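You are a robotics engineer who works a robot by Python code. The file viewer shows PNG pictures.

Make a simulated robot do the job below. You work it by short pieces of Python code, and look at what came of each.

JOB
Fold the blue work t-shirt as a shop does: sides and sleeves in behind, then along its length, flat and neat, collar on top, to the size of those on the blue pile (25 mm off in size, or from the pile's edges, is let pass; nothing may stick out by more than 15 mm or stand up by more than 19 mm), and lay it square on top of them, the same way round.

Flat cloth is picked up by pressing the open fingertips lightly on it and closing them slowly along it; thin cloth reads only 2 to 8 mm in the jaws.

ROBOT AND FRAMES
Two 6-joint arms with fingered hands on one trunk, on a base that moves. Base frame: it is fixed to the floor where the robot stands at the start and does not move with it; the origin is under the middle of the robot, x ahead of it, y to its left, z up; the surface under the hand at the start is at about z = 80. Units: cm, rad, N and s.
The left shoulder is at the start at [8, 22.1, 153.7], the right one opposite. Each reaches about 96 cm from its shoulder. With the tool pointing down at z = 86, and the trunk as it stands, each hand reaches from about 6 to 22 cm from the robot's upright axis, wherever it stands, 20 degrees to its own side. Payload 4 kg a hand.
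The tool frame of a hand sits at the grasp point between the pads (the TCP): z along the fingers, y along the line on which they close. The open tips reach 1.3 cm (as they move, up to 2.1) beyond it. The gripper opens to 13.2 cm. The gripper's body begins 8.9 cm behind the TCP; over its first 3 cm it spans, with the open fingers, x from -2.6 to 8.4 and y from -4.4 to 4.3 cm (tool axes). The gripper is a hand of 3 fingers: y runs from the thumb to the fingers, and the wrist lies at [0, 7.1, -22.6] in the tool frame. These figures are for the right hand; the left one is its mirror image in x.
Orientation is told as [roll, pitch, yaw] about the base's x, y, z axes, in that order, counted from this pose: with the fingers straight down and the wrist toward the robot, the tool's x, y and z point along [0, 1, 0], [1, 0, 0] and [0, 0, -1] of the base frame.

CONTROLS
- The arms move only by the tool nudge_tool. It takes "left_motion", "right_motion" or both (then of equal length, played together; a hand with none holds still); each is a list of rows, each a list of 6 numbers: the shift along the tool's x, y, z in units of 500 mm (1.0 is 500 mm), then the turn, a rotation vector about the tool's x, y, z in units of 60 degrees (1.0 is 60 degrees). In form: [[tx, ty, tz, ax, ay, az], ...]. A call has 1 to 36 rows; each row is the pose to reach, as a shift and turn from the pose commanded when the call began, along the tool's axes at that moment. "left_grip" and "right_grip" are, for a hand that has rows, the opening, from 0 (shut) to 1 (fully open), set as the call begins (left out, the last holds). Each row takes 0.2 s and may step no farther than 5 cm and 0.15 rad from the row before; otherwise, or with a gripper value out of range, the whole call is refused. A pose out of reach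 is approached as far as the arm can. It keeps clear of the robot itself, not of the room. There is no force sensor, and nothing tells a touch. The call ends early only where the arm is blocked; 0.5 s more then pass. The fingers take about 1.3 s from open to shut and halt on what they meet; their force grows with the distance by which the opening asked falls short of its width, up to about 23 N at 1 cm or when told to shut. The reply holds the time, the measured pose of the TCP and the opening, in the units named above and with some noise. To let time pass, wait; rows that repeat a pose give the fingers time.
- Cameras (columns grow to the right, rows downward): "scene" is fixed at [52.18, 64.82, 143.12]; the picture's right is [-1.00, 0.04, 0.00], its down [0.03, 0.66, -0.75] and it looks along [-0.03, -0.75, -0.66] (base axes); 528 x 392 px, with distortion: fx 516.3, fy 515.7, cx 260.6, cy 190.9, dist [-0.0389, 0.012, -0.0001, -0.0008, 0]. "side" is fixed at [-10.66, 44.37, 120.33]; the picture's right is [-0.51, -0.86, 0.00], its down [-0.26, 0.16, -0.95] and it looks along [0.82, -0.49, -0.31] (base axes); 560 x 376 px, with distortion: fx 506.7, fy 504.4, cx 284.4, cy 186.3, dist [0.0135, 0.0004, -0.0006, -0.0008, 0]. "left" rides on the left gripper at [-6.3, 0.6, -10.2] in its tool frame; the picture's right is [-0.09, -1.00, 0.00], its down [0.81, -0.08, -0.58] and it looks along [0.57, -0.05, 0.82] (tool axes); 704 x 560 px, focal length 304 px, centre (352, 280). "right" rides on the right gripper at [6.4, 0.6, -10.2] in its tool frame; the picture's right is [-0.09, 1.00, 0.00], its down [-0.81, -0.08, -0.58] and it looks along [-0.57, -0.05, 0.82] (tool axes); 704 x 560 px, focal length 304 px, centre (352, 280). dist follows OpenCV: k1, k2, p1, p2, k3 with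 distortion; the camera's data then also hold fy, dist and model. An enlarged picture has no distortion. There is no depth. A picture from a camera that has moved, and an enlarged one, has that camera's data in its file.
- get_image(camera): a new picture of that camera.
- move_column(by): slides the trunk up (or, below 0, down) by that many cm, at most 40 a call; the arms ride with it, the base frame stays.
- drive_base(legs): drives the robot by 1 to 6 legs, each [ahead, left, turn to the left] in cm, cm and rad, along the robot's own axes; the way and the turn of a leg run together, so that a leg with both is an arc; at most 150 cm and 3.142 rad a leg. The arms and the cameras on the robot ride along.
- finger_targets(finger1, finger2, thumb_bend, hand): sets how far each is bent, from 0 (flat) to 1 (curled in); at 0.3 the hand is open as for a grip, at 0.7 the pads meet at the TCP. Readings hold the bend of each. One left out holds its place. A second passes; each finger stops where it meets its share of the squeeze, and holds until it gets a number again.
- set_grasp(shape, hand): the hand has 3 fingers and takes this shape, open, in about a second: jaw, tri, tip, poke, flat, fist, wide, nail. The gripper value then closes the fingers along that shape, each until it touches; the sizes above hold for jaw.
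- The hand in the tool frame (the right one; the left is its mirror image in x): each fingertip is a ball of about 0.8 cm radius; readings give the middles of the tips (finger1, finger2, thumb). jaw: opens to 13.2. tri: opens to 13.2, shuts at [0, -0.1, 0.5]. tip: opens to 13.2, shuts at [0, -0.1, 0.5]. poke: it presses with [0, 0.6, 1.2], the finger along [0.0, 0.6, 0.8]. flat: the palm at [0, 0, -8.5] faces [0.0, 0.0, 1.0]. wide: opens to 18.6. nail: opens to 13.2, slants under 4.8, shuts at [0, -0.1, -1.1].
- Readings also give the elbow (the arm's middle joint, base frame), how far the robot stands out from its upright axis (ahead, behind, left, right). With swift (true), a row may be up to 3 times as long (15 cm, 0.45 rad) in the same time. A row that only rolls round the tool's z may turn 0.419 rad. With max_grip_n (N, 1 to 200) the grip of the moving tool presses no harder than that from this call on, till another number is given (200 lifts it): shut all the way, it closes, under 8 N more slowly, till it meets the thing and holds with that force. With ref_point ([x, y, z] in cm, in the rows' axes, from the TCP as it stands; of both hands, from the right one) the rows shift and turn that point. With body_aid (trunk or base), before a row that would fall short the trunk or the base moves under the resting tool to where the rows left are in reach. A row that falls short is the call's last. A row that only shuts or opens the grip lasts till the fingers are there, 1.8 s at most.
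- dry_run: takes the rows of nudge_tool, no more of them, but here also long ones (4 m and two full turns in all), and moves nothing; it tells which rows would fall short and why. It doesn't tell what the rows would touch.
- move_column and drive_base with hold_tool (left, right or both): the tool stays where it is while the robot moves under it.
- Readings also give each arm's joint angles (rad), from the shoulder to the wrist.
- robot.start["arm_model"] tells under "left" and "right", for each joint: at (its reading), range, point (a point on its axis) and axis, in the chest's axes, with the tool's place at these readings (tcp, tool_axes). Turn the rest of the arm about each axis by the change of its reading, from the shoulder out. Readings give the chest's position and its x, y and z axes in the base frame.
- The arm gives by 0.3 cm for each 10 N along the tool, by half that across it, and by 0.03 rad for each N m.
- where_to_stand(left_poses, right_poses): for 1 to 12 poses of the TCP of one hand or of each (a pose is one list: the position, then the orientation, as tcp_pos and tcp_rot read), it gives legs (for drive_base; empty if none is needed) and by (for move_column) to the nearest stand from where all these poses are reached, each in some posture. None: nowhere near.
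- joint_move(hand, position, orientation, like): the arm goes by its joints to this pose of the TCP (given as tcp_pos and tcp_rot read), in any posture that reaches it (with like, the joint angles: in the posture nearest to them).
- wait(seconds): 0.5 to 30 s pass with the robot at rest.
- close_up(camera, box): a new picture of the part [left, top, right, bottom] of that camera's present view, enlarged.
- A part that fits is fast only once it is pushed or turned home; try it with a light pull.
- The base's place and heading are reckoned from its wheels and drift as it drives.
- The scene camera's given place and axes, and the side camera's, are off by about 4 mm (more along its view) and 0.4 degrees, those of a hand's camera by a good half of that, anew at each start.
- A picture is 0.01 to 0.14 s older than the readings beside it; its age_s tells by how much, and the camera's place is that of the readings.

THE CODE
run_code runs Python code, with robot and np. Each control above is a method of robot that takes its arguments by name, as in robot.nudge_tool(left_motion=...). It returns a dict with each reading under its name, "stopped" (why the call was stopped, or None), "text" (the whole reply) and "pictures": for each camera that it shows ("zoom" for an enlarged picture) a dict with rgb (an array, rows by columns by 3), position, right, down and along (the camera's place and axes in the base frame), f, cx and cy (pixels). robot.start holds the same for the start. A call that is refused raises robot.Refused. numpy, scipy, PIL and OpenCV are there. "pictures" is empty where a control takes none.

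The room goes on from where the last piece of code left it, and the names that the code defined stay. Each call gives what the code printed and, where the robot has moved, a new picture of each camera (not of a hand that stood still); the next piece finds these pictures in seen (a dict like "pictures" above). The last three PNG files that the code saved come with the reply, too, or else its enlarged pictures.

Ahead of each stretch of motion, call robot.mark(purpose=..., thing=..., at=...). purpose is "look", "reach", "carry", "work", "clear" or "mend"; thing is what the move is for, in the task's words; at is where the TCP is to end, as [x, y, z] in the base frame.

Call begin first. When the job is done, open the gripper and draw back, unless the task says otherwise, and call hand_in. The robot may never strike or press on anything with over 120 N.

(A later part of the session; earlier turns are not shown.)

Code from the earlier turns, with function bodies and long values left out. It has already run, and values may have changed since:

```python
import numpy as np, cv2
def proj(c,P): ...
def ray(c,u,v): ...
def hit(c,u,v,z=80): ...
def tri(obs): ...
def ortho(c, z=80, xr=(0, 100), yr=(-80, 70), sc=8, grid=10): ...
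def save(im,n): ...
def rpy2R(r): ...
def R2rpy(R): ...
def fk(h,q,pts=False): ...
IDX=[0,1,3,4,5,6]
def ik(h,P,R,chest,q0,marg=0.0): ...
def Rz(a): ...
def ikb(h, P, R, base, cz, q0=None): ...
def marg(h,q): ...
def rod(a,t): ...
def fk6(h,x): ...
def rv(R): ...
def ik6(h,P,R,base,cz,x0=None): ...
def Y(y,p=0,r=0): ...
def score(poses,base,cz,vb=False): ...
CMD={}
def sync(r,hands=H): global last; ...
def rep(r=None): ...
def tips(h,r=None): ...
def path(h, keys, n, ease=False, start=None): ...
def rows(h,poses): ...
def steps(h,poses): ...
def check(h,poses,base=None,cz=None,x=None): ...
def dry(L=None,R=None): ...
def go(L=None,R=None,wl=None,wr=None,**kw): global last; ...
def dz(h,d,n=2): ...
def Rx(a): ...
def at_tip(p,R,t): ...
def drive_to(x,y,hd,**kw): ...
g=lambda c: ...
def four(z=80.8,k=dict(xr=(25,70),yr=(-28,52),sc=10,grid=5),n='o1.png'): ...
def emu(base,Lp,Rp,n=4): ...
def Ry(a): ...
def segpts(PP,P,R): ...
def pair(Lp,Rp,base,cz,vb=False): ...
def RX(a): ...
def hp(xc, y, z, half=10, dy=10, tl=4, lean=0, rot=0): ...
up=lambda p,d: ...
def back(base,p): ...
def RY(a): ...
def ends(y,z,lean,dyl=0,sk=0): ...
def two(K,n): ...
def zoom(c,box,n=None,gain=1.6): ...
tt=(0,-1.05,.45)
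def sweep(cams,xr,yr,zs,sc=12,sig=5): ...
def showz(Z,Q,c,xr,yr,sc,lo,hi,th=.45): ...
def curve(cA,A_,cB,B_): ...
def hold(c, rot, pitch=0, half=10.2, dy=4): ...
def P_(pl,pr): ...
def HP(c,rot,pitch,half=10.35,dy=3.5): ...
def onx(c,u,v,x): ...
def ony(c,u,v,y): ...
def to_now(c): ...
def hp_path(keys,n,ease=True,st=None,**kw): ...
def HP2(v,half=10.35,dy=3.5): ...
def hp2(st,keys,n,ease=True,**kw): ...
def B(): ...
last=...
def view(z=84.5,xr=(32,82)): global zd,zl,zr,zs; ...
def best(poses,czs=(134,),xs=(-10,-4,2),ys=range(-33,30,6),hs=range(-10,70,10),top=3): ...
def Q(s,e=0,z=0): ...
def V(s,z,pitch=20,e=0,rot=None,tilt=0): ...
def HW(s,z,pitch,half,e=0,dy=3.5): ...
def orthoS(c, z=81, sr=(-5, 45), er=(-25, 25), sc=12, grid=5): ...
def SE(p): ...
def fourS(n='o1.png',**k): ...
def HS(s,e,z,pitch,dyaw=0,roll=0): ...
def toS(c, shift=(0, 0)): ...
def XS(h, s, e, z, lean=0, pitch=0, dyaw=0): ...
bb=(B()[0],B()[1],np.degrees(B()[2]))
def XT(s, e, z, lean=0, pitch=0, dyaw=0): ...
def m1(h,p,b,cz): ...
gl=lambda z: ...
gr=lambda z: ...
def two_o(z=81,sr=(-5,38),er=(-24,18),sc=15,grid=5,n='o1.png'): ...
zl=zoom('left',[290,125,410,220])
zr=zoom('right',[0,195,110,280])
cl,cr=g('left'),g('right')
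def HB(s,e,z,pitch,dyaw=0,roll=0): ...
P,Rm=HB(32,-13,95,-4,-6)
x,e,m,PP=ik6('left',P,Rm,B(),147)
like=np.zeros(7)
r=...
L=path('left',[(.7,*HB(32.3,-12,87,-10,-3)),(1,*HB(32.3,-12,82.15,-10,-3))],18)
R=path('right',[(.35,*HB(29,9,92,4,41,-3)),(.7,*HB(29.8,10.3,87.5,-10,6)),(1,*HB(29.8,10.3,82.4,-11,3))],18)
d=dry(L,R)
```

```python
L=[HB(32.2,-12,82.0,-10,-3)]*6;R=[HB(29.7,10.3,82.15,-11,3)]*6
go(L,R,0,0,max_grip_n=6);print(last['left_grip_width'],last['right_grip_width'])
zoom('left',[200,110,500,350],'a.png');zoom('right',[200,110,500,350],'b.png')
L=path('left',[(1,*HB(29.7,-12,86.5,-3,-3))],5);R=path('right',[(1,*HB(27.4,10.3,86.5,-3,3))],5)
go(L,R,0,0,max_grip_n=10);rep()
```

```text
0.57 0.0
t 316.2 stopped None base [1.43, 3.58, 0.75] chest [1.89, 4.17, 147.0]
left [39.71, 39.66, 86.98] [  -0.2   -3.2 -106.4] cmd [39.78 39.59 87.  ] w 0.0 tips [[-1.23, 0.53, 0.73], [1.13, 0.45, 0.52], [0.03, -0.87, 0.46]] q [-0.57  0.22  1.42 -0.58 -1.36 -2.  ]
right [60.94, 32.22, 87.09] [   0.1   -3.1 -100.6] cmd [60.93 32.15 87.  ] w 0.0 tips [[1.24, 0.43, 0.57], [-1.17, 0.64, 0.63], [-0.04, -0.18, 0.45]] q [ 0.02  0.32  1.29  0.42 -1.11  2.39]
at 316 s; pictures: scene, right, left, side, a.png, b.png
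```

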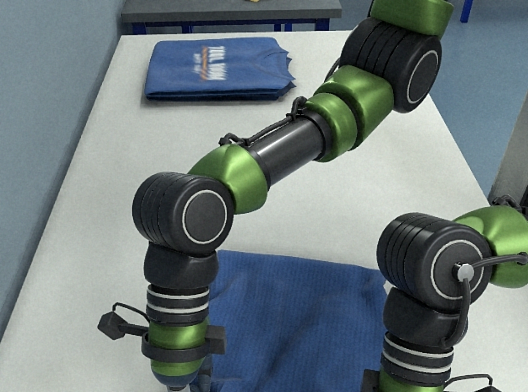

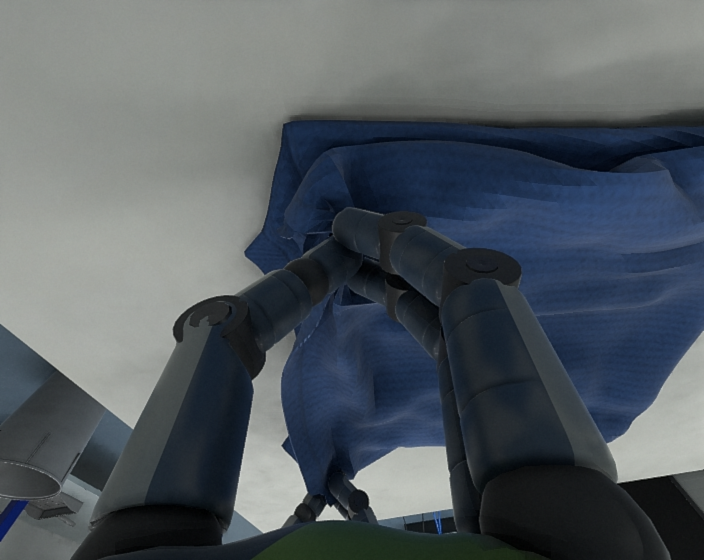

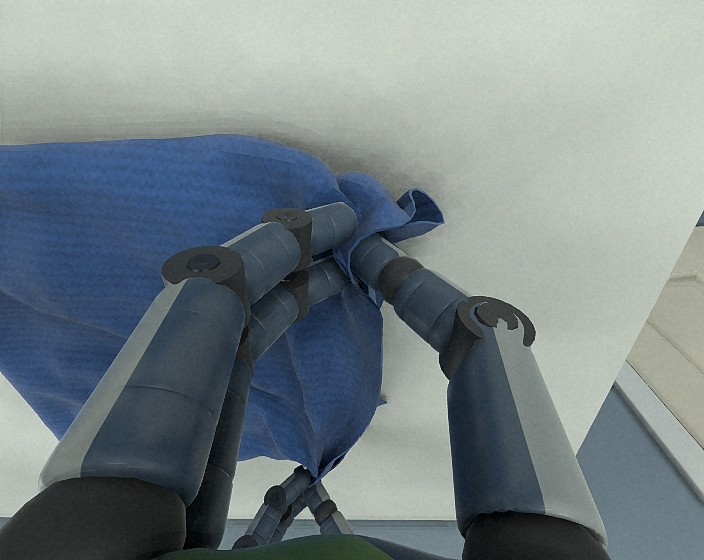

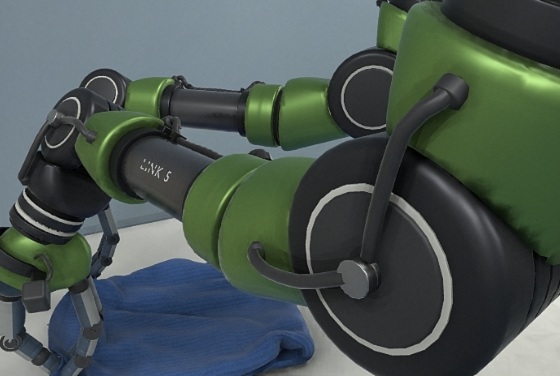

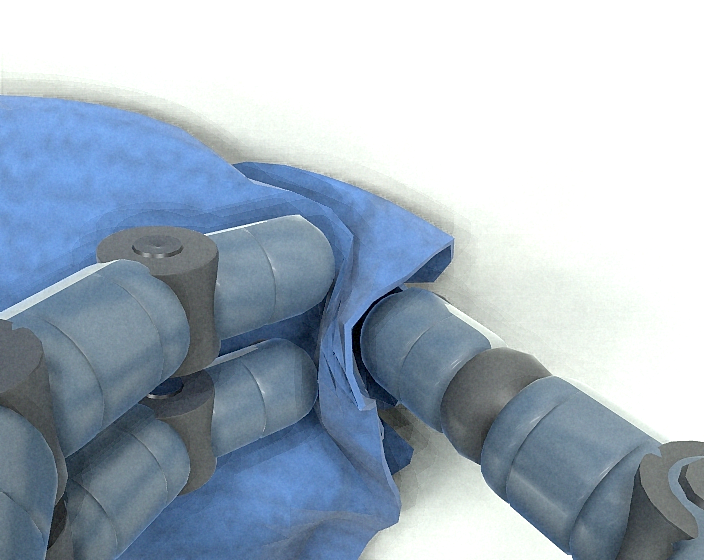

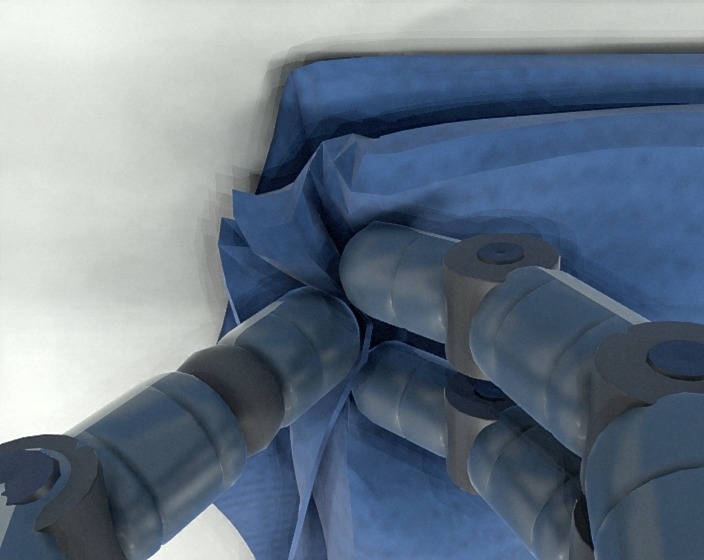

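```python
robot.mark(purpose="mend",thing="hem of the blue work t-shirt (open it out to refold)",at=list(map(float,Q(8,-11.5,104))))
L=path('left',[(.5,*HB(20,-11.7,96.5,8,-3)),(1,*HB(8,-11.5,103.5,18,-6))],13);R=path('right',[(.4,*HB(27,11,93,0,3)),(1,*HB(25,12.5,99,5,3))],13)
print([np.round(pair(l,r,bb,147),2).tolist() for l,r in zip(L[::3],R[::3])]);d=dry(L,R);assert d['text'].startswith('every'),d['text']
go(L,R,None,4.5);rep();two_o(z=81.2,er=(-21,21))
```

```text
[[0.59, 19.3], [0.44, 16.22], [0.29, 13.55], [0.16, 11.63], [0.05, 6.27]]
Traceback (most recent call last):
  File "code152", line 3, in <module>
    print([np.round(pair(l,r,bb,147),2).tolist() for l,r in zip(L[::3],R[::3])]);d=dry(L,R);assert d['text'].startswith('every'),d['text']
                                                                                                   ~~~~~~~~~~~~~~~~~~~~^^^^^^^^^
AssertionError: left hand would fall short: row 12, 13 (row 12: the arm would meet the other arm; short by 0.5 cm and 0.0 rad; no clear posture reaches the last pose from here; it does with the base -10.0 cm ahead and 0.0 to the left; it does with the tool turned by [-0.227, -0.105, -0.052] rad about the base axes; with body_aid the robot looks for a place from which the rows are in reach)
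left fingertips at the last pose, as now bent (base frame): [[33.8, 18.4, 103.2], [36.1, 17.6, 103.2], [35.4, 19.1, 103.7]]
right fingertips at the last pose, as now bent (base frame): [[63.6, 28.7, 99.0], [61.2, 29.0, 98.9], [62.5, 29.5, 99.2]]
at 316 s; pictures: scene, side
```

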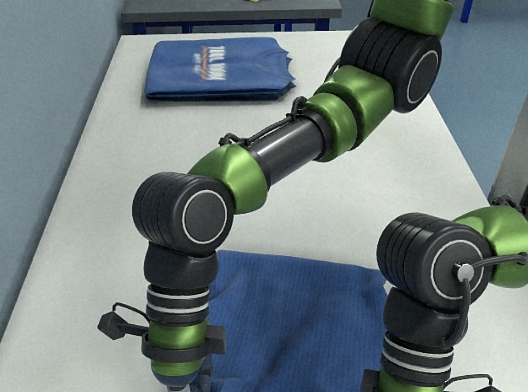

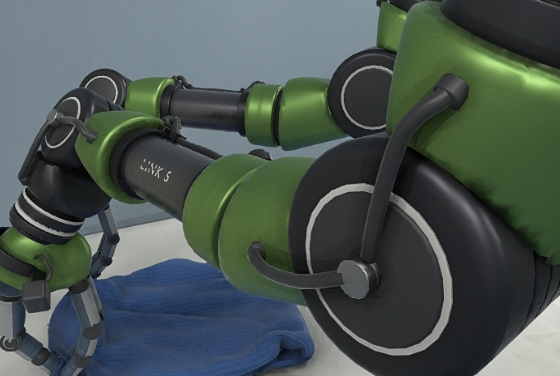

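```python
L=path('left',[(1,*HB(26,-11.5,92,4,-3))],6);R=path('right',[(1,*HB(32,10.5,89,-12,3))],6)
d=dry(L,R);assert d['text'].startswith('every'),d['text']
go(L,R,None,6);rep();zr=zoom('right',[260,80,560,420],'a.png');zl=zoom('left',[220,300,440,480],'b.png')
save(np.hstack([orthoS(zl,z=82,sr=(20,37),er=(-2,16),sc=30,grid=1),orthoS(zr,z=82,sr=(20,37),er=(-2,16),sc=30,grid=1)]),'o1.png')
```

```text
t 318.0 stopped None base [1.43, 3.58, 0.75] chest [1.89, 4.18, 146.99]
left [39.3, 35.86, 92.51] [  -0.3    4.  -106.4] cmd [39.39 35.82 92.5 ] w 0.0 tips [[-1.23, 0.53, 0.73], [1.13, 0.45, 0.52], [0.03, -0.87, 0.46]] q [-0.71  0.17  1.62 -0.72 -1.51 -1.96]
right [62.23, 36.67, 89.53] [  -0.3  -12.1 -100.6] cmd [62.22 36.65 89.49] w 5.96 tips [[1.22, 3.78, 0.44], [-1.22, 3.74, 0.58], [0.0, -3.95, 0.39]] q [-0.06  0.54  1.04  0.28 -1.18  2.51]
at 318 s; pictures: scene, right, left, side, a.png, b.png, o1.png
```

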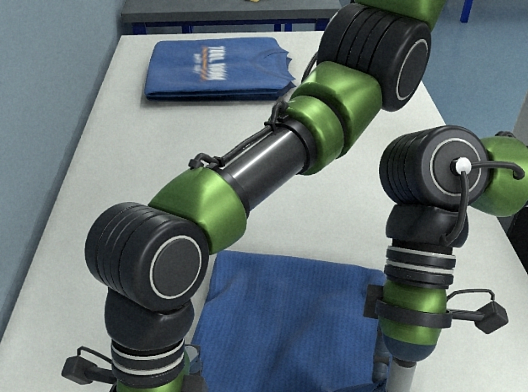

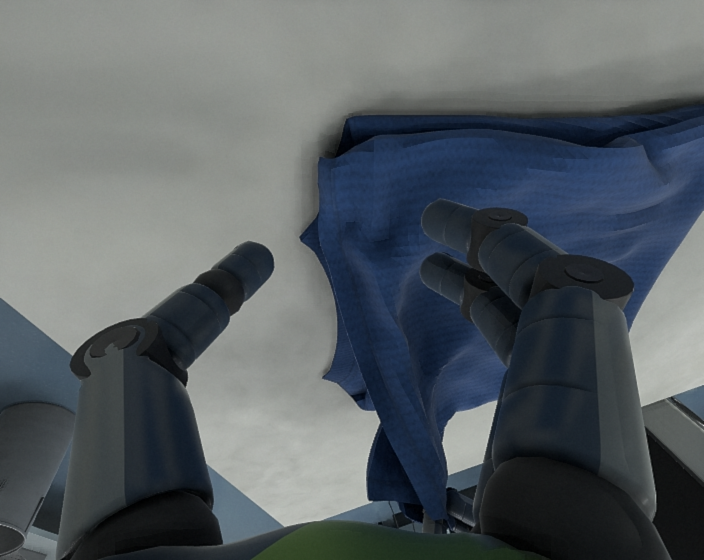

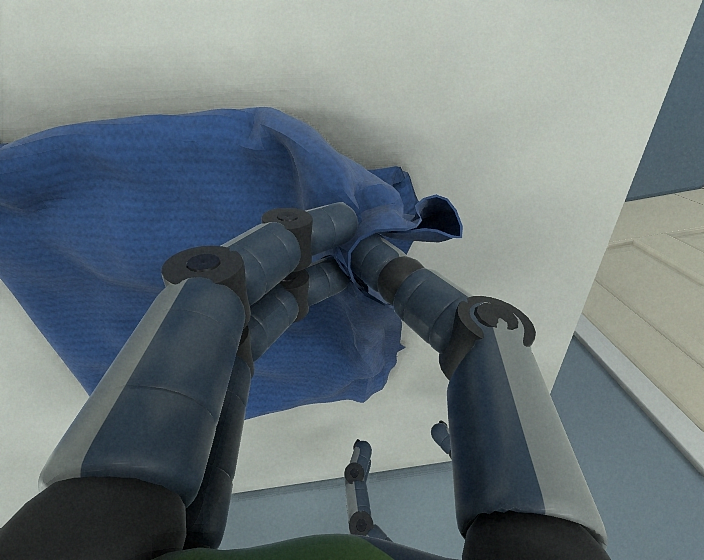

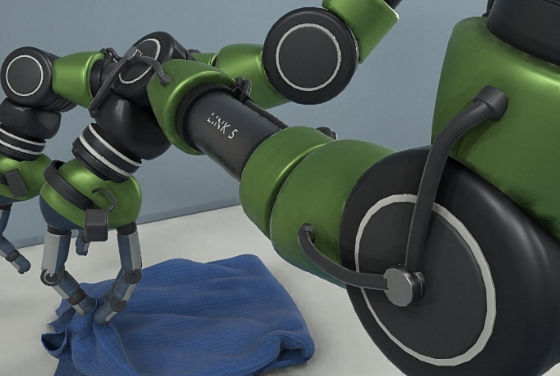

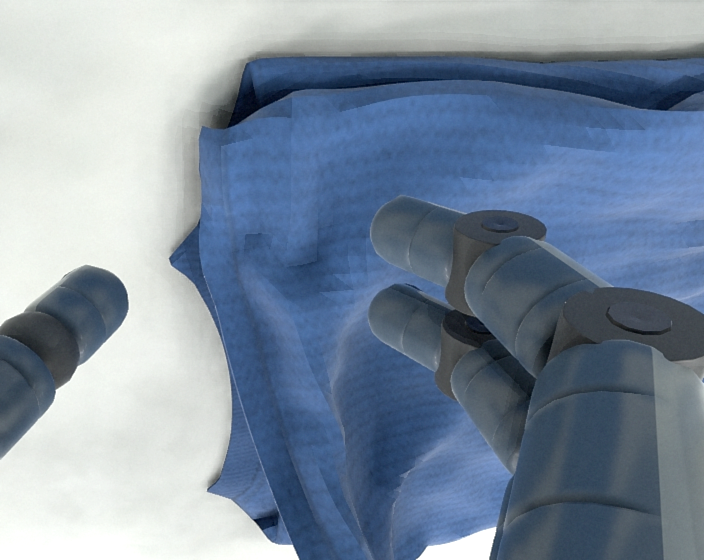

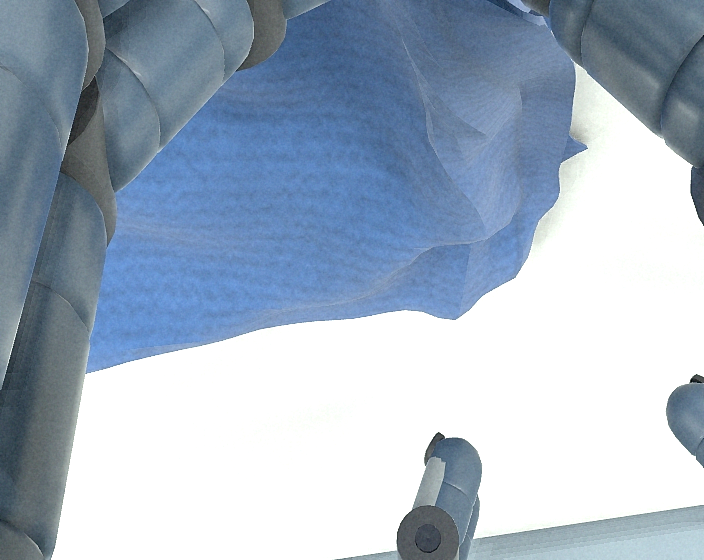

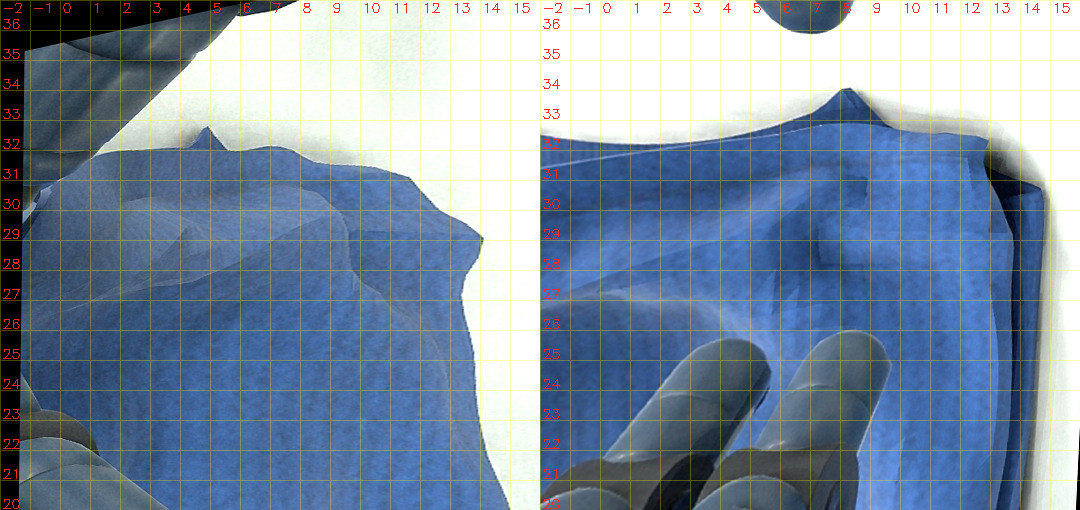

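```python
last=robot.finger_targets(finger1=.45,finger2=.45,thumb_bend=.69,hand='right')
Rr=HS(0,0,0,-13,3)[1]
R=path('right',[(.6,at_tip(Q(33.7,11.2,84),Rr,tt),Rr),(1,at_tip(Q(33.55,11.2,81.25),Rr,tt),Rr)],7)
d=dry(None,R);assert d['text'].startswith('every'),d['text']
go(None,R);print([SE(p) for p in tips('right')])
last=robot.finger_targets(finger1=.58,finger2=.58,hand='right');print([SE(p) for p in tips('right')])
zoom('right',[220,110,520,350],'a.png')
```

```text
[array([27.89, 12.73, 82.56]), array([27.74, 10.32, 82.46]), array([33.7 , 11.27, 81.29])]
[array([29.67, 12.6 , 82.05]), array([29.51, 10.28, 82.23]), array([33.7 , 11.28, 81.37])]
at 324 s; pictures: scene, right, side, a.png
```

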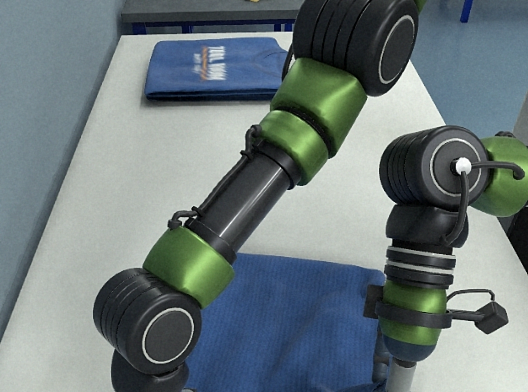

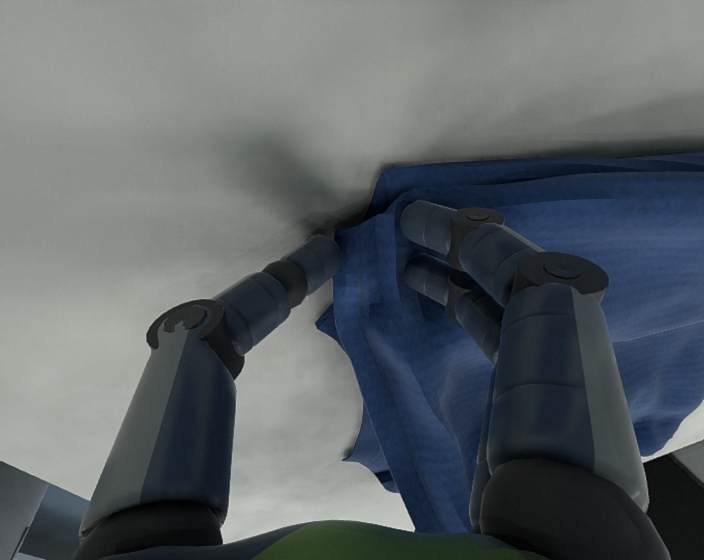

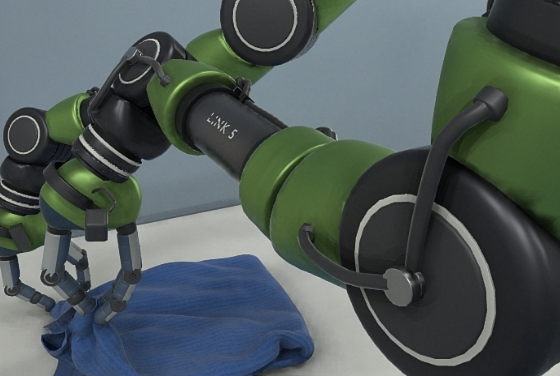

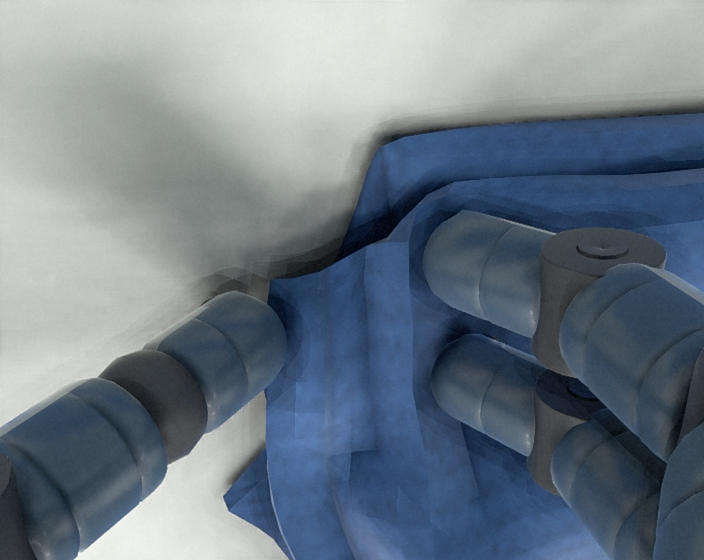

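```python
Rr=HS(0,0,0,-18,3)[1]
R=path('right',[(1,at_tip(Q(33.5,11.2,80.98),Rr,tt),Rr)],2)
d=dry(None,R);assert d['text'].startswith('every'),d['text']
go(None,R);print([SE(p) for p in tips('right')])
last=robot.finger_targets(finger1=.72,finger2=.72,hand='right');print([SE(p) for p in tips('right')],last['right_grip_width'])
zoom('right',[220,110,520,350],'a.png')
R=[CMD['right']]+path('right',[(1,*HB(30,11,86.5,-5,3))],5)
go(None,R,None,0,max_grip_n=10);rep();zoom('right',[220,110,520,350],'b.png')
```

```text
[array([29.81, 12.62, 82.03]), array([29.53, 10.3 , 82.16]), array([33.6 , 11.25, 81.16])]
[array([31.36, 12.56, 81.69]), array([30.69, 10.19, 81.9 ]), array([33.64, 11.23, 81.24])] 1.19
t 328.6 stopped None base [1.43, 3.58, 0.75] chest [1.9, 4.15, 147.06]
left [39.32, 35.84, 92.5] [  -0.3    3.9 -106.4] cmd [39.39 35.82 92.5 ] w 0.0 tips [[-1.23, 0.53, 0.73], [1.13, 0.45, 0.52], [0.03, -0.87, 0.46]] q [-0.71  0.17  1.62 -0.72 -1.51 -1.96]
right [62.1, 34.31, 87.12] [  -0.3   -2.9 -100.4] cmd [62.22 34.53 87.  ] w 0.0 tips [[1.22, 0.61, 0.58], [-1.19, 0.92, 0.51], [0.01, -0.58, 0.52]] q [ 0.01  0.39  1.19  0.43 -1.07  2.38]
at 329 s; pictures: scene, right, side, a.png, b.png
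```

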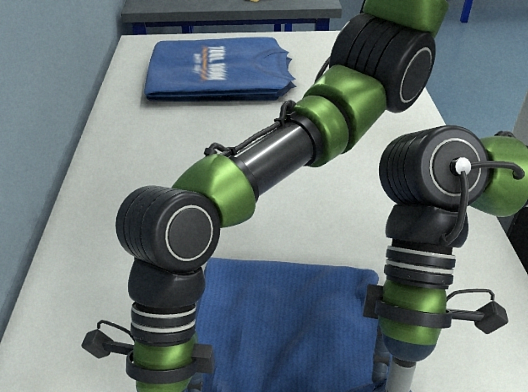

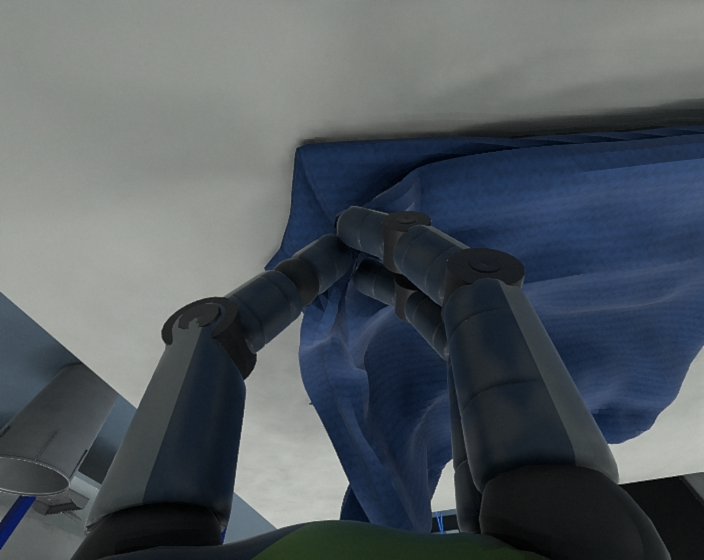

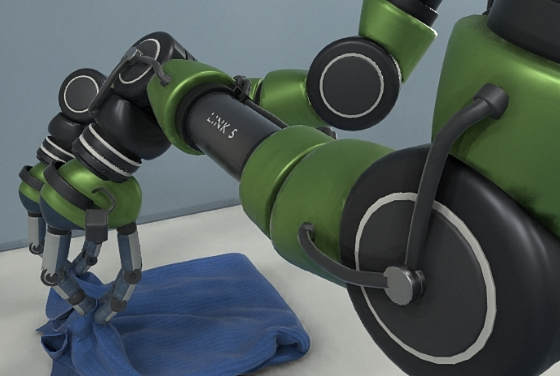

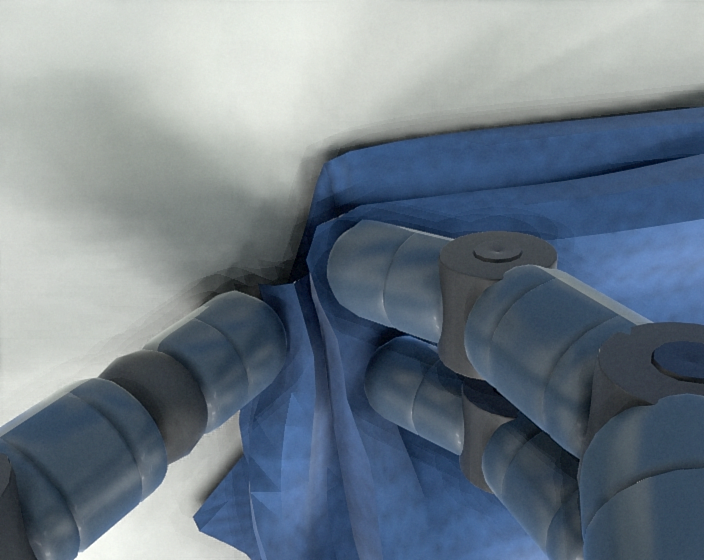

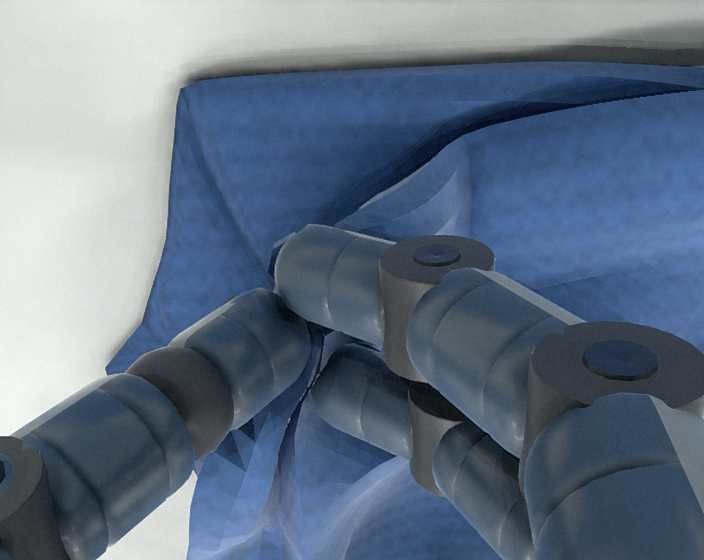

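```python
robot.mark(purpose="mend",thing="hem of the blue work t-shirt (open it out to refold)",at=list(map(float,Q(15,-12,102))))
L=path('left',[(.45,*HB(22.5,-11.8,95.5,8,-3)),(1,*HB(15.5,-12,101.5,16,-3))],11);R=path('right',[(.45,*HB(23,10,94.5,8,3)),(1,*HB(15,9.8,101.5,16,3))],11)
print([np.round(pair(l,r,bb,147),2).tolist() for l,r in zip(L[::3],R[::3])]);d=dry(L,R);assert d['text'].startswith('every'),d['text']
go(L,R);rep();two_o(z=81,er=(-21,21),sr=(-3,40))
```

```text
[[0.47, 16.03], [0.4, 16.91], [0.31, 16.9], [0.21, 15.9]]
t 332.1 stopped None base [1.43, 3.58, 0.75] chest [1.83, 4.01, 147.06]
left [36.37, 25.64, 101.97] [  -1.1   16.  -106.8] cmd [ 36.43  25.63 101.98] w 0.0 tips [[-1.11, 0.47, 0.54], [1.13, 0.45, 0.52], [0.03, -0.87, 0.46]] q [-1.05  0.16  1.85 -1.03 -1.83 -1.95]
right [57.24, 19.21, 101.51] [   1.1   18.3 -100.4] cmd [ 57.51  20.05 101.98] w 0.0 tips [[1.22, 0.5, 0.6], [-1.19, 0.92, 0.51], [0.01, -0.58, 0.52]] q [ 0.38 -0.06  2.08  0.81 -1.38  2.24]
at 332 s; pictures: scene, right, left, side, o1.png
```

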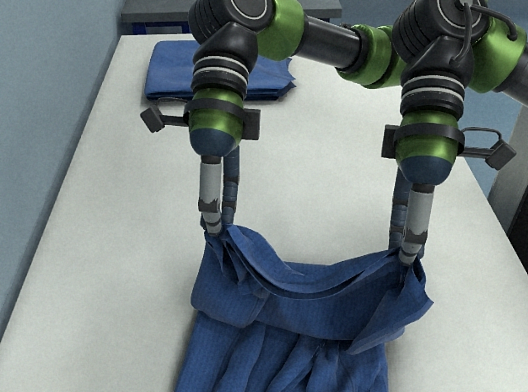

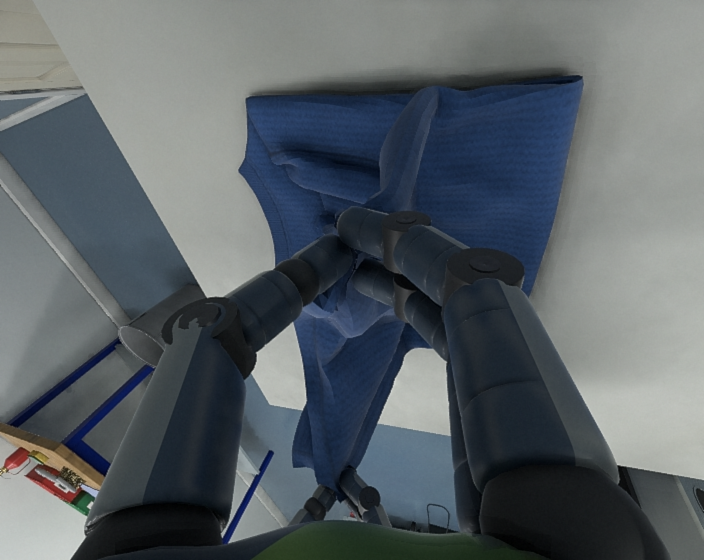

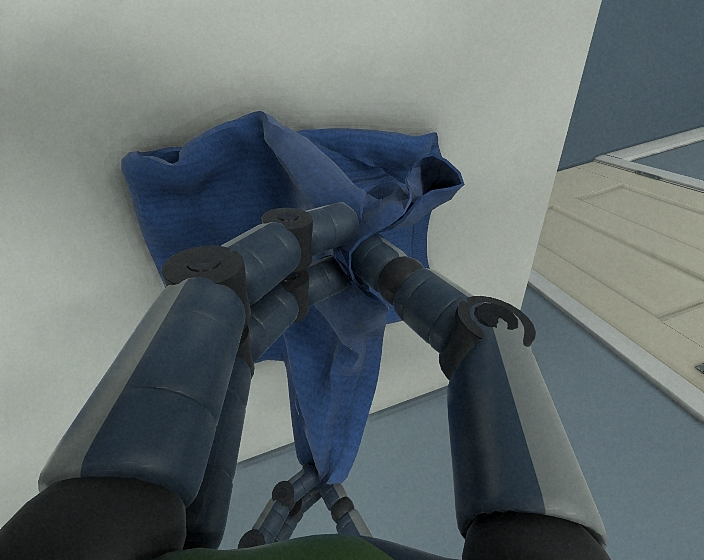

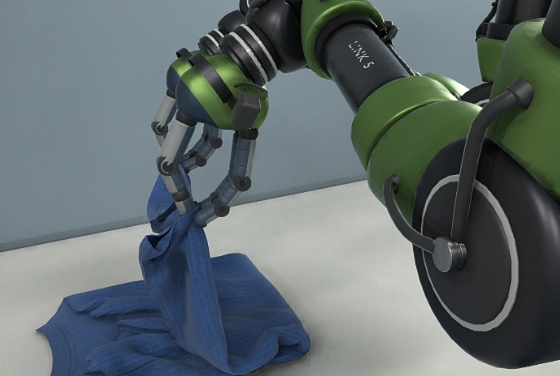

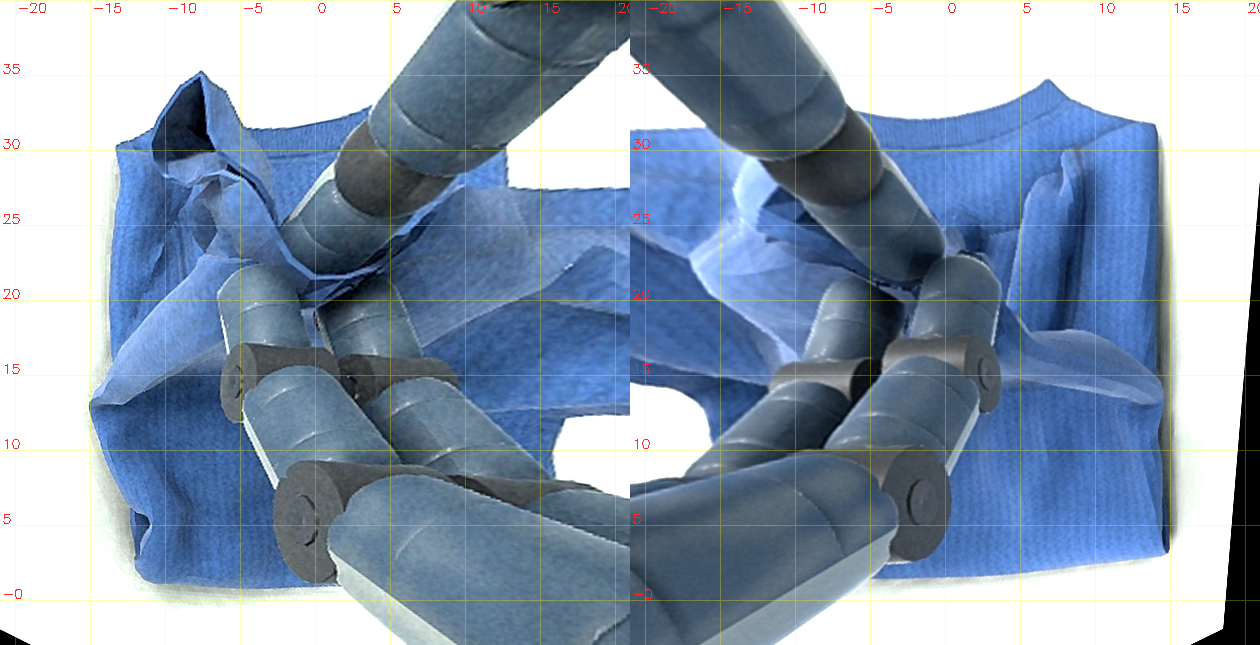

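```python
print(last['text'][:600])
robot.mark(purpose="mend",thing="hem of the blue work t-shirt (open it out to refold)",at=[33,-0.5,102])
last['robot x, y, heading'][:2]=last['chest position'][:2]
drive_to(-3,-10,39,hold_tool='both');rep()
last['robot x, y, heading'][:2]=last['chest position'][:2]
drive_to(-10,-31.5,33);rep();print(SE(CMD['left'][0]),SE(CMD['right'][0]))
```

```text
t: 332.1
left_tcp_pos: [36.37, 25.64, 101.97]
left_tcp_rot: [-0.019, 0.279, -1.864]
left_grip_width: 0.0
left_shape: jaw
left_bend: [0.71, 0.71, 0.7]
left_fingertips: [[-1.11, 0.47, 0.54], [1.13, 0.45, 0.52], [0.03, -0.87, 0.46]]
left_joint angles: [-1.052, 0.162, 0.0, 1.848, -1.031, -1.829, -1.95]
left_elbow: [1.7, 22.7, 110.7]
right_tcp_pos: [57.24, 19.21, 101.51]
right_tcp_rot: [0.019, 0.319, -1.752]
right_grip_width: 0.0
right_shape: jaw
right_bend: [0.71, 0.7, 0.7]
right_fingertips: [[1.22, 0.5, 0.6], [-1.19, 0.92, 0.51], [0.01, -0.58, 0.52]]
right_joint angles: [0.377, -0.061, 0.0, 2.08,
t 335.9 stopped None base [-3.15, -10.21, 0.685] chest [-2.94, -10.1, 147.05]
left [36.23, 25.53, 101.92] [  -1.1   16.2 -106.7] cmd [ 36.23  25.53 101.92] w 0.0 tips [[-1.11, 0.47, 0.54], [1.13, 0.45, 0.52], [0.03, -0.87, 0.46]] q [-0.67  0.19  1.8  -0.92 -1.58 -2.1 ]
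right [57.11, 19.24, 101.55] [   1.1   18.4 -100.6] cmd [ 57.11  19.24 101.55] w 0.0 tips [[1.22, 0.5, 0.6], [-1.19, 0.92, 0.51], [0.01, -0.58, 0.52]] q [ 0.04  0.26  1.7   0.66 -1.16  2.39]
t 338.5 stopped None base [-10.14, -31.94, 0.576] chest [-9.98, -31.81, 147.06]
left [32.77, -0.58, 101.91] [  -1.1   16.2 -112.8] cmd [ 32.77  -0.58 101.91] w 0.0 tips [[-1.11, 0.47, 0.54], [1.13, 0.45, 0.52], [0.03, -0.87, 0.46]] q [-0.67  0.19  1.8  -0.92 -1.58 -2.1 ]
right [52.83, -9.08, 101.52] [   1.    18.4 -106.8] cmd [ 52.83  -9.08 101.52] w 0.0 tips [[1.22, 0.5, 0.6], [-1.19, 0.92, 0.51], [0.01, -0.58, 0.52]] q [ 0.04  0.26  1.7   0.66 -1.16  2.38]
[-10.98  -9.44 101.91] [-14.56  12.05 101.52]
at 339 s; pictures: scene, right, left, side
```

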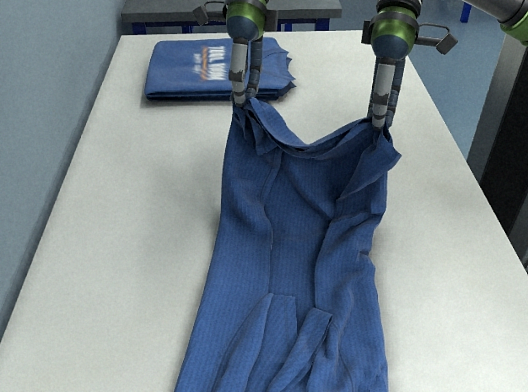

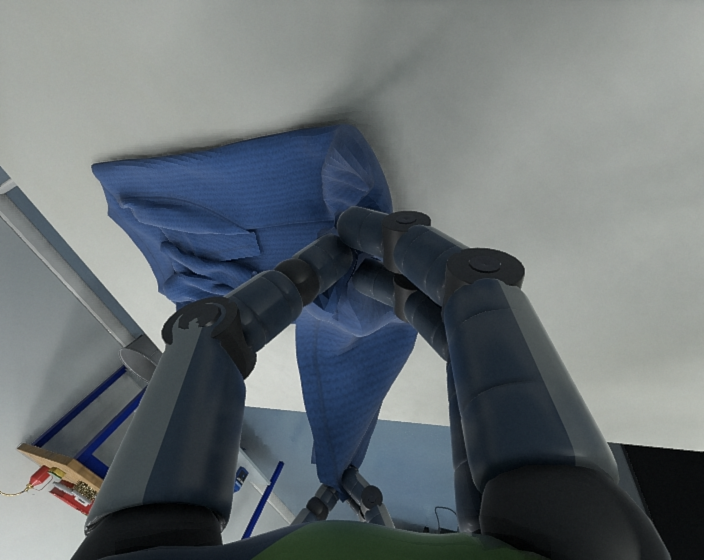

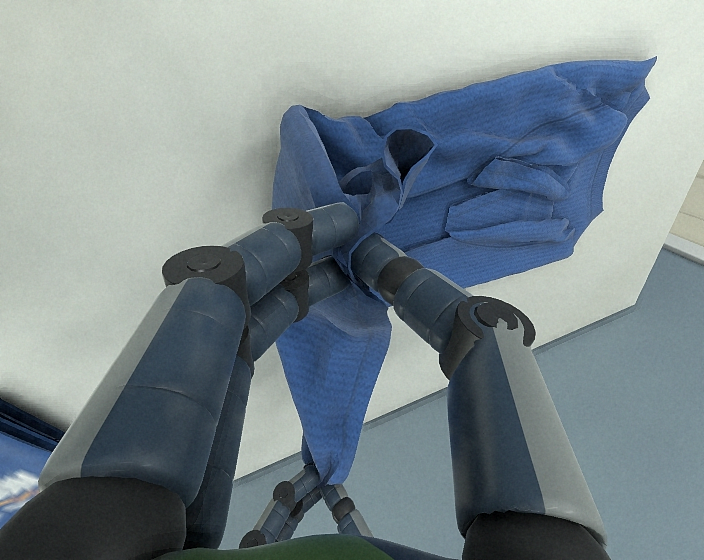

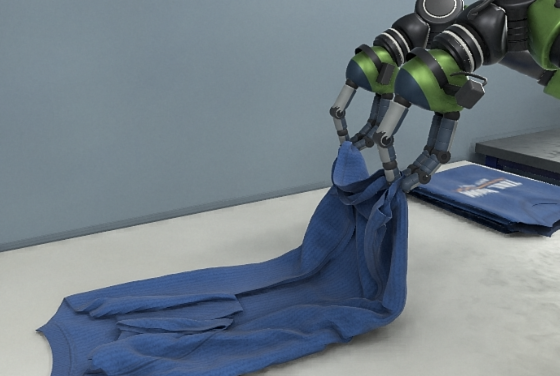

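```python
rep()
for c in ['scene','side']:
    save(g(c)['rgb'],c+'.png')
save(np.hstack([g('left')['rgb'],g('right')['rgb']]),'h.png')
```

```text
t 338.5 stopped None base [-10.14, -31.94, 0.576] chest [-9.98, -31.81, 147.06]
left [32.77, -0.58, 101.91] [  -1.1   16.2 -112.8] cmd [ 32.77  -0.58 101.91] w 0.0 tips [[-1.11, 0.47, 0.54], [1.13, 0.45, 0.52], [0.03, -0.87, 0.46]] q [-0.67  0.19  1.8  -0.92 -1.58 -2.1 ]
right [52.83, -9.08, 101.52] [   1.    18.4 -106.8] cmd [ 52.83  -9.08 101.52] w 0.0 tips [[1.22, 0.5, 0.6], [-1.19, 0.92, 0.51], [0.01, -0.58, 0.52]] q [ 0.04  0.26  1.7   0.66 -1.16  2.38]
at 339 s; pictures: scene.png, side.png, h.png
```

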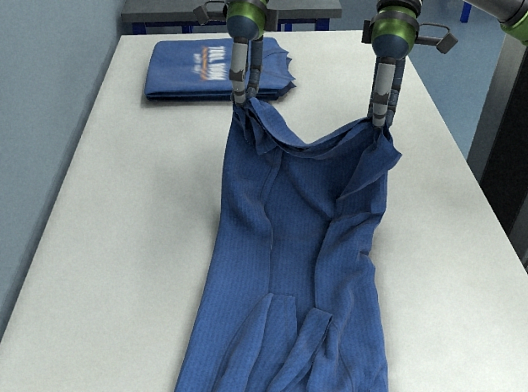

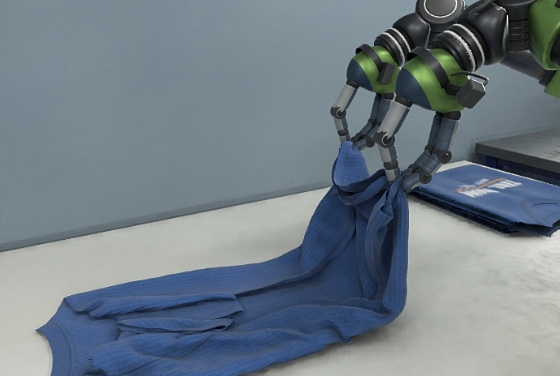

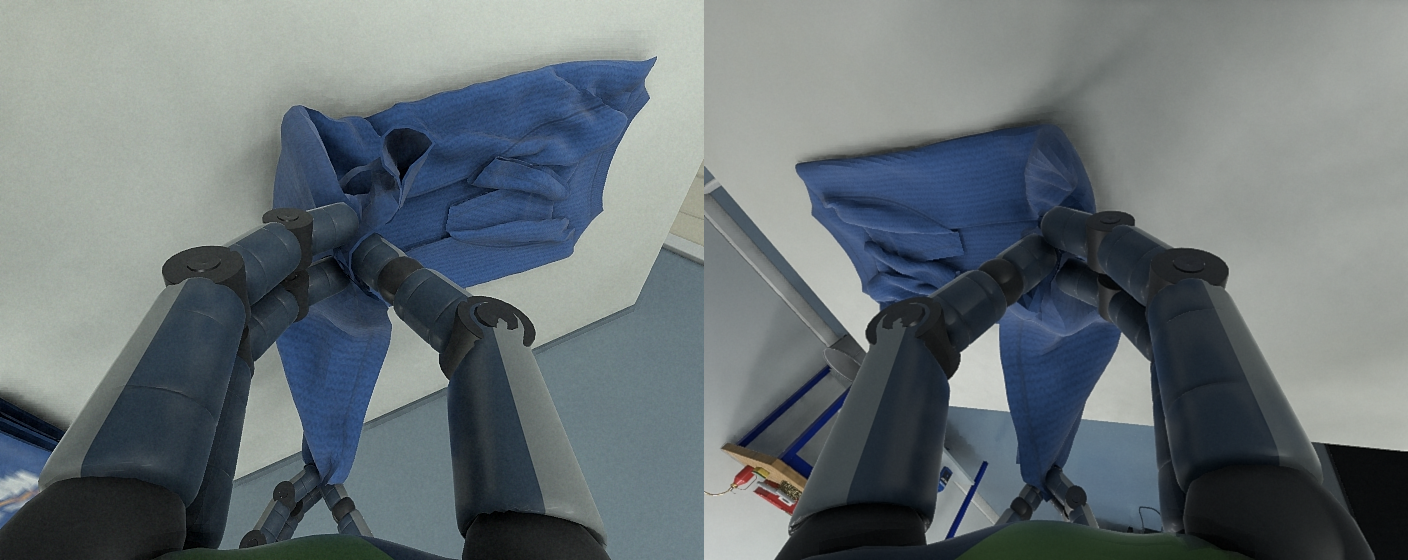

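```python
cur=(CMD['left'][0]+CMD['right'][0])/2;print(cur,SE(cur),SE(CMD['left'][0]),SE(CMD['right'][0]))
for c,rot in [((37.3,-24.3),-13.5),((35.5,-23.8),-17),((34,-23.3),-20),((31.7,-22.5),-24)]:
  for b in [(-10,-31.8,33),(-10,-31.8,15),(-5,-33,15),(-14,-33,20)]:
    for cz in (147,140,134):
        o=[pair(*HP((*c,83),rot,p,10.9),b,cz) for p in (5,18)]
        print(c,rot,b,cz,np.round(o,2).tolist())
two_o(z=81,sr=(-16,38),er=(-22,22),sc=14)
```

```text
[ 42.8   -4.83 101.72] [-12.77   1.3  101.72] [-10.98  -9.44 101.91] [-14.56  12.05 101.52]
(37.3, -24.3) -13.5 (-10, -31.8, 33) 147 [[0.34, 11.3], [0.26, 9.74]]
(37.3, -24.3) -13.5 (-10, -31.8, 33) 140 [[0.19, 11.03], [0.14, 8.75]]
(37.3, -24.3) -13.5 (-10, -31.8, 33) 134 [[0.07, 11.92], [0.05, 9.41]]
(37.3, -24.3) -13.5 (-10, -31.8, 15) 147 [[0.24, 13.01], [0.14, 11.76]]
(37.3, -24.3) -13.5 (-10, -31.8, 15) 140 [[0.09, 12.53], [0.02, 10.74]]
(37.3, -24.3) -13.5 (-10, -31.8, 15) 134 [[-0.95, 13.07], [-2.4, 11.06]]
(37.3, -24.3) -13.5 (-5, -33, 15) 147 [[0.2, 14.16], [0.08, 12.69]]
(37.3, -24.3) -13.5 (-5, -33, 15) 140 [[0.05, 13.91], [-1.41, 11.96]]
(37.3, -24.3) -13.5 (-5, -33, 15) 134 [[-2.7, 14.49], [-4.86, 12.3]]
(37.3, -24.3) -13.5 (-14, -33, 20) 147 [[0.33, 12.82], [0.25, 11.69]]
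(37.3, -24.3) -13.5 (-14, -33, 20) 140 [[0.18, 12.16], [0.13, 10.47]]
(37.3, -24.3) -13.5 (-14, -33, 20) 134 [[0.06, 12.61], [0.04, 10.72]]
(35.5, -23.8) -17 (-10, -31.8, 33) 147 [[0.37, 12.77], [0.29, 11.03]]
(35.5, -23.8) -17 (-10, -31.8, 33) 140 [[0.22, 12.58], [0.17, 10.23]]
(35.5, -23.8) -17 (-10, -31.8, 33) 134 [[0.1, 13.37], [0.09, 10.79]]
(35.5, -23.8) -17 (-10, -31.8, 15) 147 [[0.27, 14.42], [0.17, 13.04]]
(35.5, -23.8) -17 (-10, -31.8, 15) 140 [[0.13, 14.12], [0.06, 12.3]]
(35.5, -23.8) -17 (-10, -31.8, 15) 134 [[0.01, 14.65], [-1.09, 12.66]]
(35.5, -23.8) -17 (-5, -33, 15) 147 [[0.23, 15.57], [0.11, 14.23]]
(35.5, -23.8) -17 (-5, -33, 15) 140 [[0.09, 15.44], [-0.17, 13.68]]
(35.5, -23.8) -17 (-5, -33, 15) 134 [[-1.25, 15.85], [-3.57, 14.0]]
(35.5, -23.8) -17 (-14, -33, 20) 147 [[0.36, 14.12], [0.28, 12.84]]
(35.5, -23.8) -17 (-14, -33, 20) 140 [[0.21, 13.71], [0.17, 11.98]]
(35.5, -23.8) -17 (-14, -33, 20) 134 [[0.1, 14.19], [0.08, 12.29]]
(34, -23.3) -20 (-10, -31.8, 33) 147 [[0.4, 14.14], [0.32, 12.3]]
(34, -23.3) -20 (-10, -31.8, 33) 140 [[0.25, 13.99], [0.21, 11.61]]
(34, -23.3) -20 (-10, -31.8, 33) 134 [[0.13, 14.69], [0.12, 12.08]]
(34, -23.3) -20 (-10, -31.8, 15) 147 [[0.31, 15.56], [0.21, 14.32]]
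(34, -23.3) -20 (-10, -31.8, 15) 140 [[0.16, 15.4], [0.09, 13.74]]
(34, -23.3) -20 (-10, -31.8, 15) 134 [[0.04, 15.78], [0.0, 14.09]]
(34, -23.3) -20 (-5, -33, 15) 147 [[0.27, 16.7], [0.14, 15.53]]
(34, -23.3) -20 (-5, -33, 15) 140 [[0.13, 16.61], [0.03, 15.18]]
(34, -23.3) -20 (-5, -33, 15) 134 [[0.0, 16.98], [-2.34, 15.4]]
(34, -23.3) -20 (-14, -33, 20) 147 [[0.39, 15.28], [0.31, 14.03]]
(34, -23.3) -20 (-14, -33, 20) 140 [[0.25, 15.06], [0.2, 13.37]]
(34, -23.3) -20 (-14, -33, 20) 134 [[0.13, 15.42], [0.11, 13.69]]
(31.7, -22.5) -24 (-10, -31.8, 33) 147 [[0.45, 15.92], [0.37, 14.32]]
(31.7, -22.5) -24 (-10, -31.8, 33) 140 [[0.3, 15.82], [0.26, 13.73]]
(31.7, -22.5) -24 (-10, -31.8, 33) 134 [[0.18, 16.24], [0.17, 14.05]]
(31.7, -22.5) -24 (-10, -31.8, 15) 147 [[0.36, 17.1], [0.25, 15.99]]
(31.7, -22.5) -24 (-10, -31.8, 15) 140 [[0.22, 17.0], [0.14, 15.66]]
(31.7, -22.5) -24 (-10, -31.8, 15) 134 [[0.09, 17.34], [0.05, 15.89]]
(31.7, -22.5) -24 (-5, -33, 15) 147 [[0.32, 18.43], [0.18, 17.29]]
(31.7, -22.5) -24 (-5, -33, 15) 140 [[0.18, 18.37], [0.07, 17.01]]
(31.7, -22.5) -24 (-5, -33, 15) 134 [[0.06, 18.67], [-0.8, 17.19]]
(31.7, -22.5) -24 (-14, -33, 20) 147 [[0.44, 16.74], [0.36, 15.68]]
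(31.7, -22.5) -24 (-14, -33, 20) 140 [[0.3, 16.62], [0.25, 15.32]]
(31.7, -22.5) -24 (-14, -33, 20) 134 [[0.18, 16.95], [0.16, 15.55]]
at 339 s; pictures: o1.png
```

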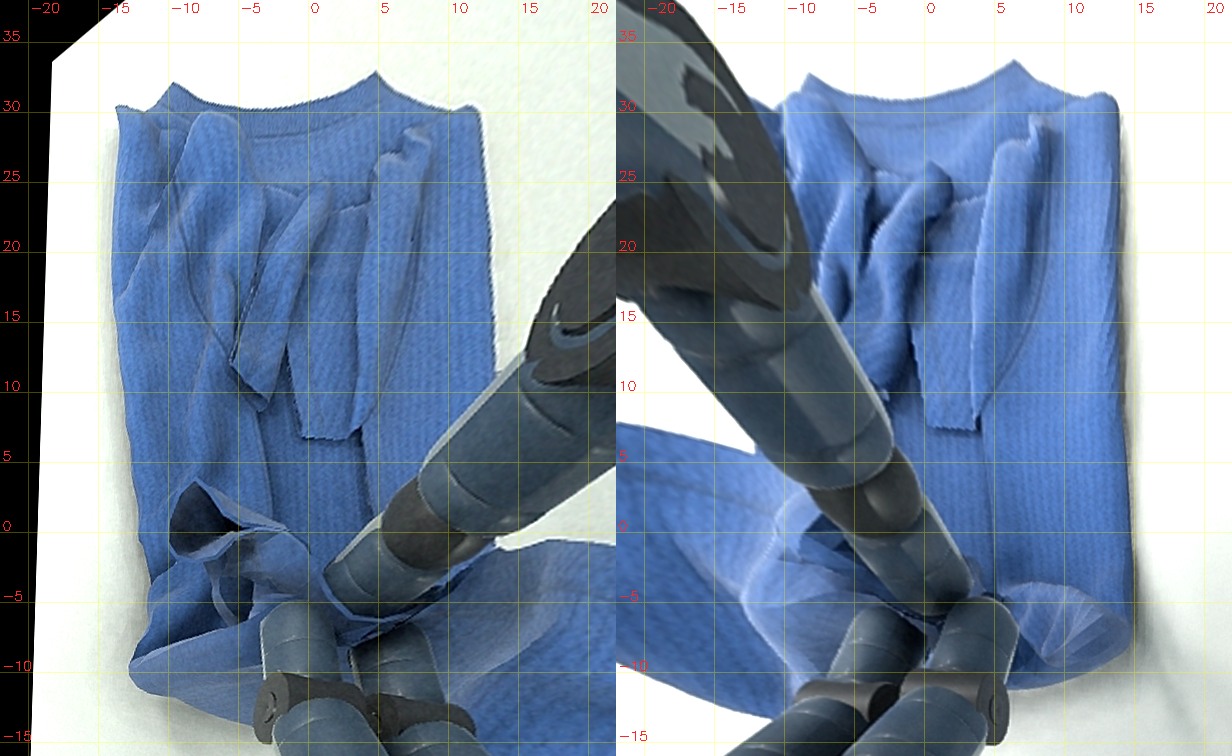

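```python
eL,eR=HP((32.3,-23.0,82.6),-23,14,10.9)
mL,mR=HP((38.0,-14.6,92.0),-23,16,10.9)
L,Rr=two([(.5,(mL,mR)),(1,(eL,eR))],14)
check('left',L,B());check('right',Rr,B())
d=dry(L,Rr);print(d['text'] if isinstance(d,dict) else d)
```

```text
left steps (np.float64(2.16), np.float64(0.014)) err 0.00 margin 0.39 elbow z 110 wrist x 27
right steps (np.float64(2.11), np.float64(0.012)) err 0.00 margin 0.63 elbow z 109 wrist x 48
every row is in reach
left fingertips at the last pose, as now bent (base frame): [[21.1, -18.6, 81.9], [23.2, -19.6, 81.9], [22.7, -18.0, 82.3]]
right fingertips at the last pose, as now bent (base frame): [[43.4, -28.0, 81.9], [41.0, -27.6, 81.8], [42.6, -26.6, 82.2]]
at 339 s; pictures: scene, side
```

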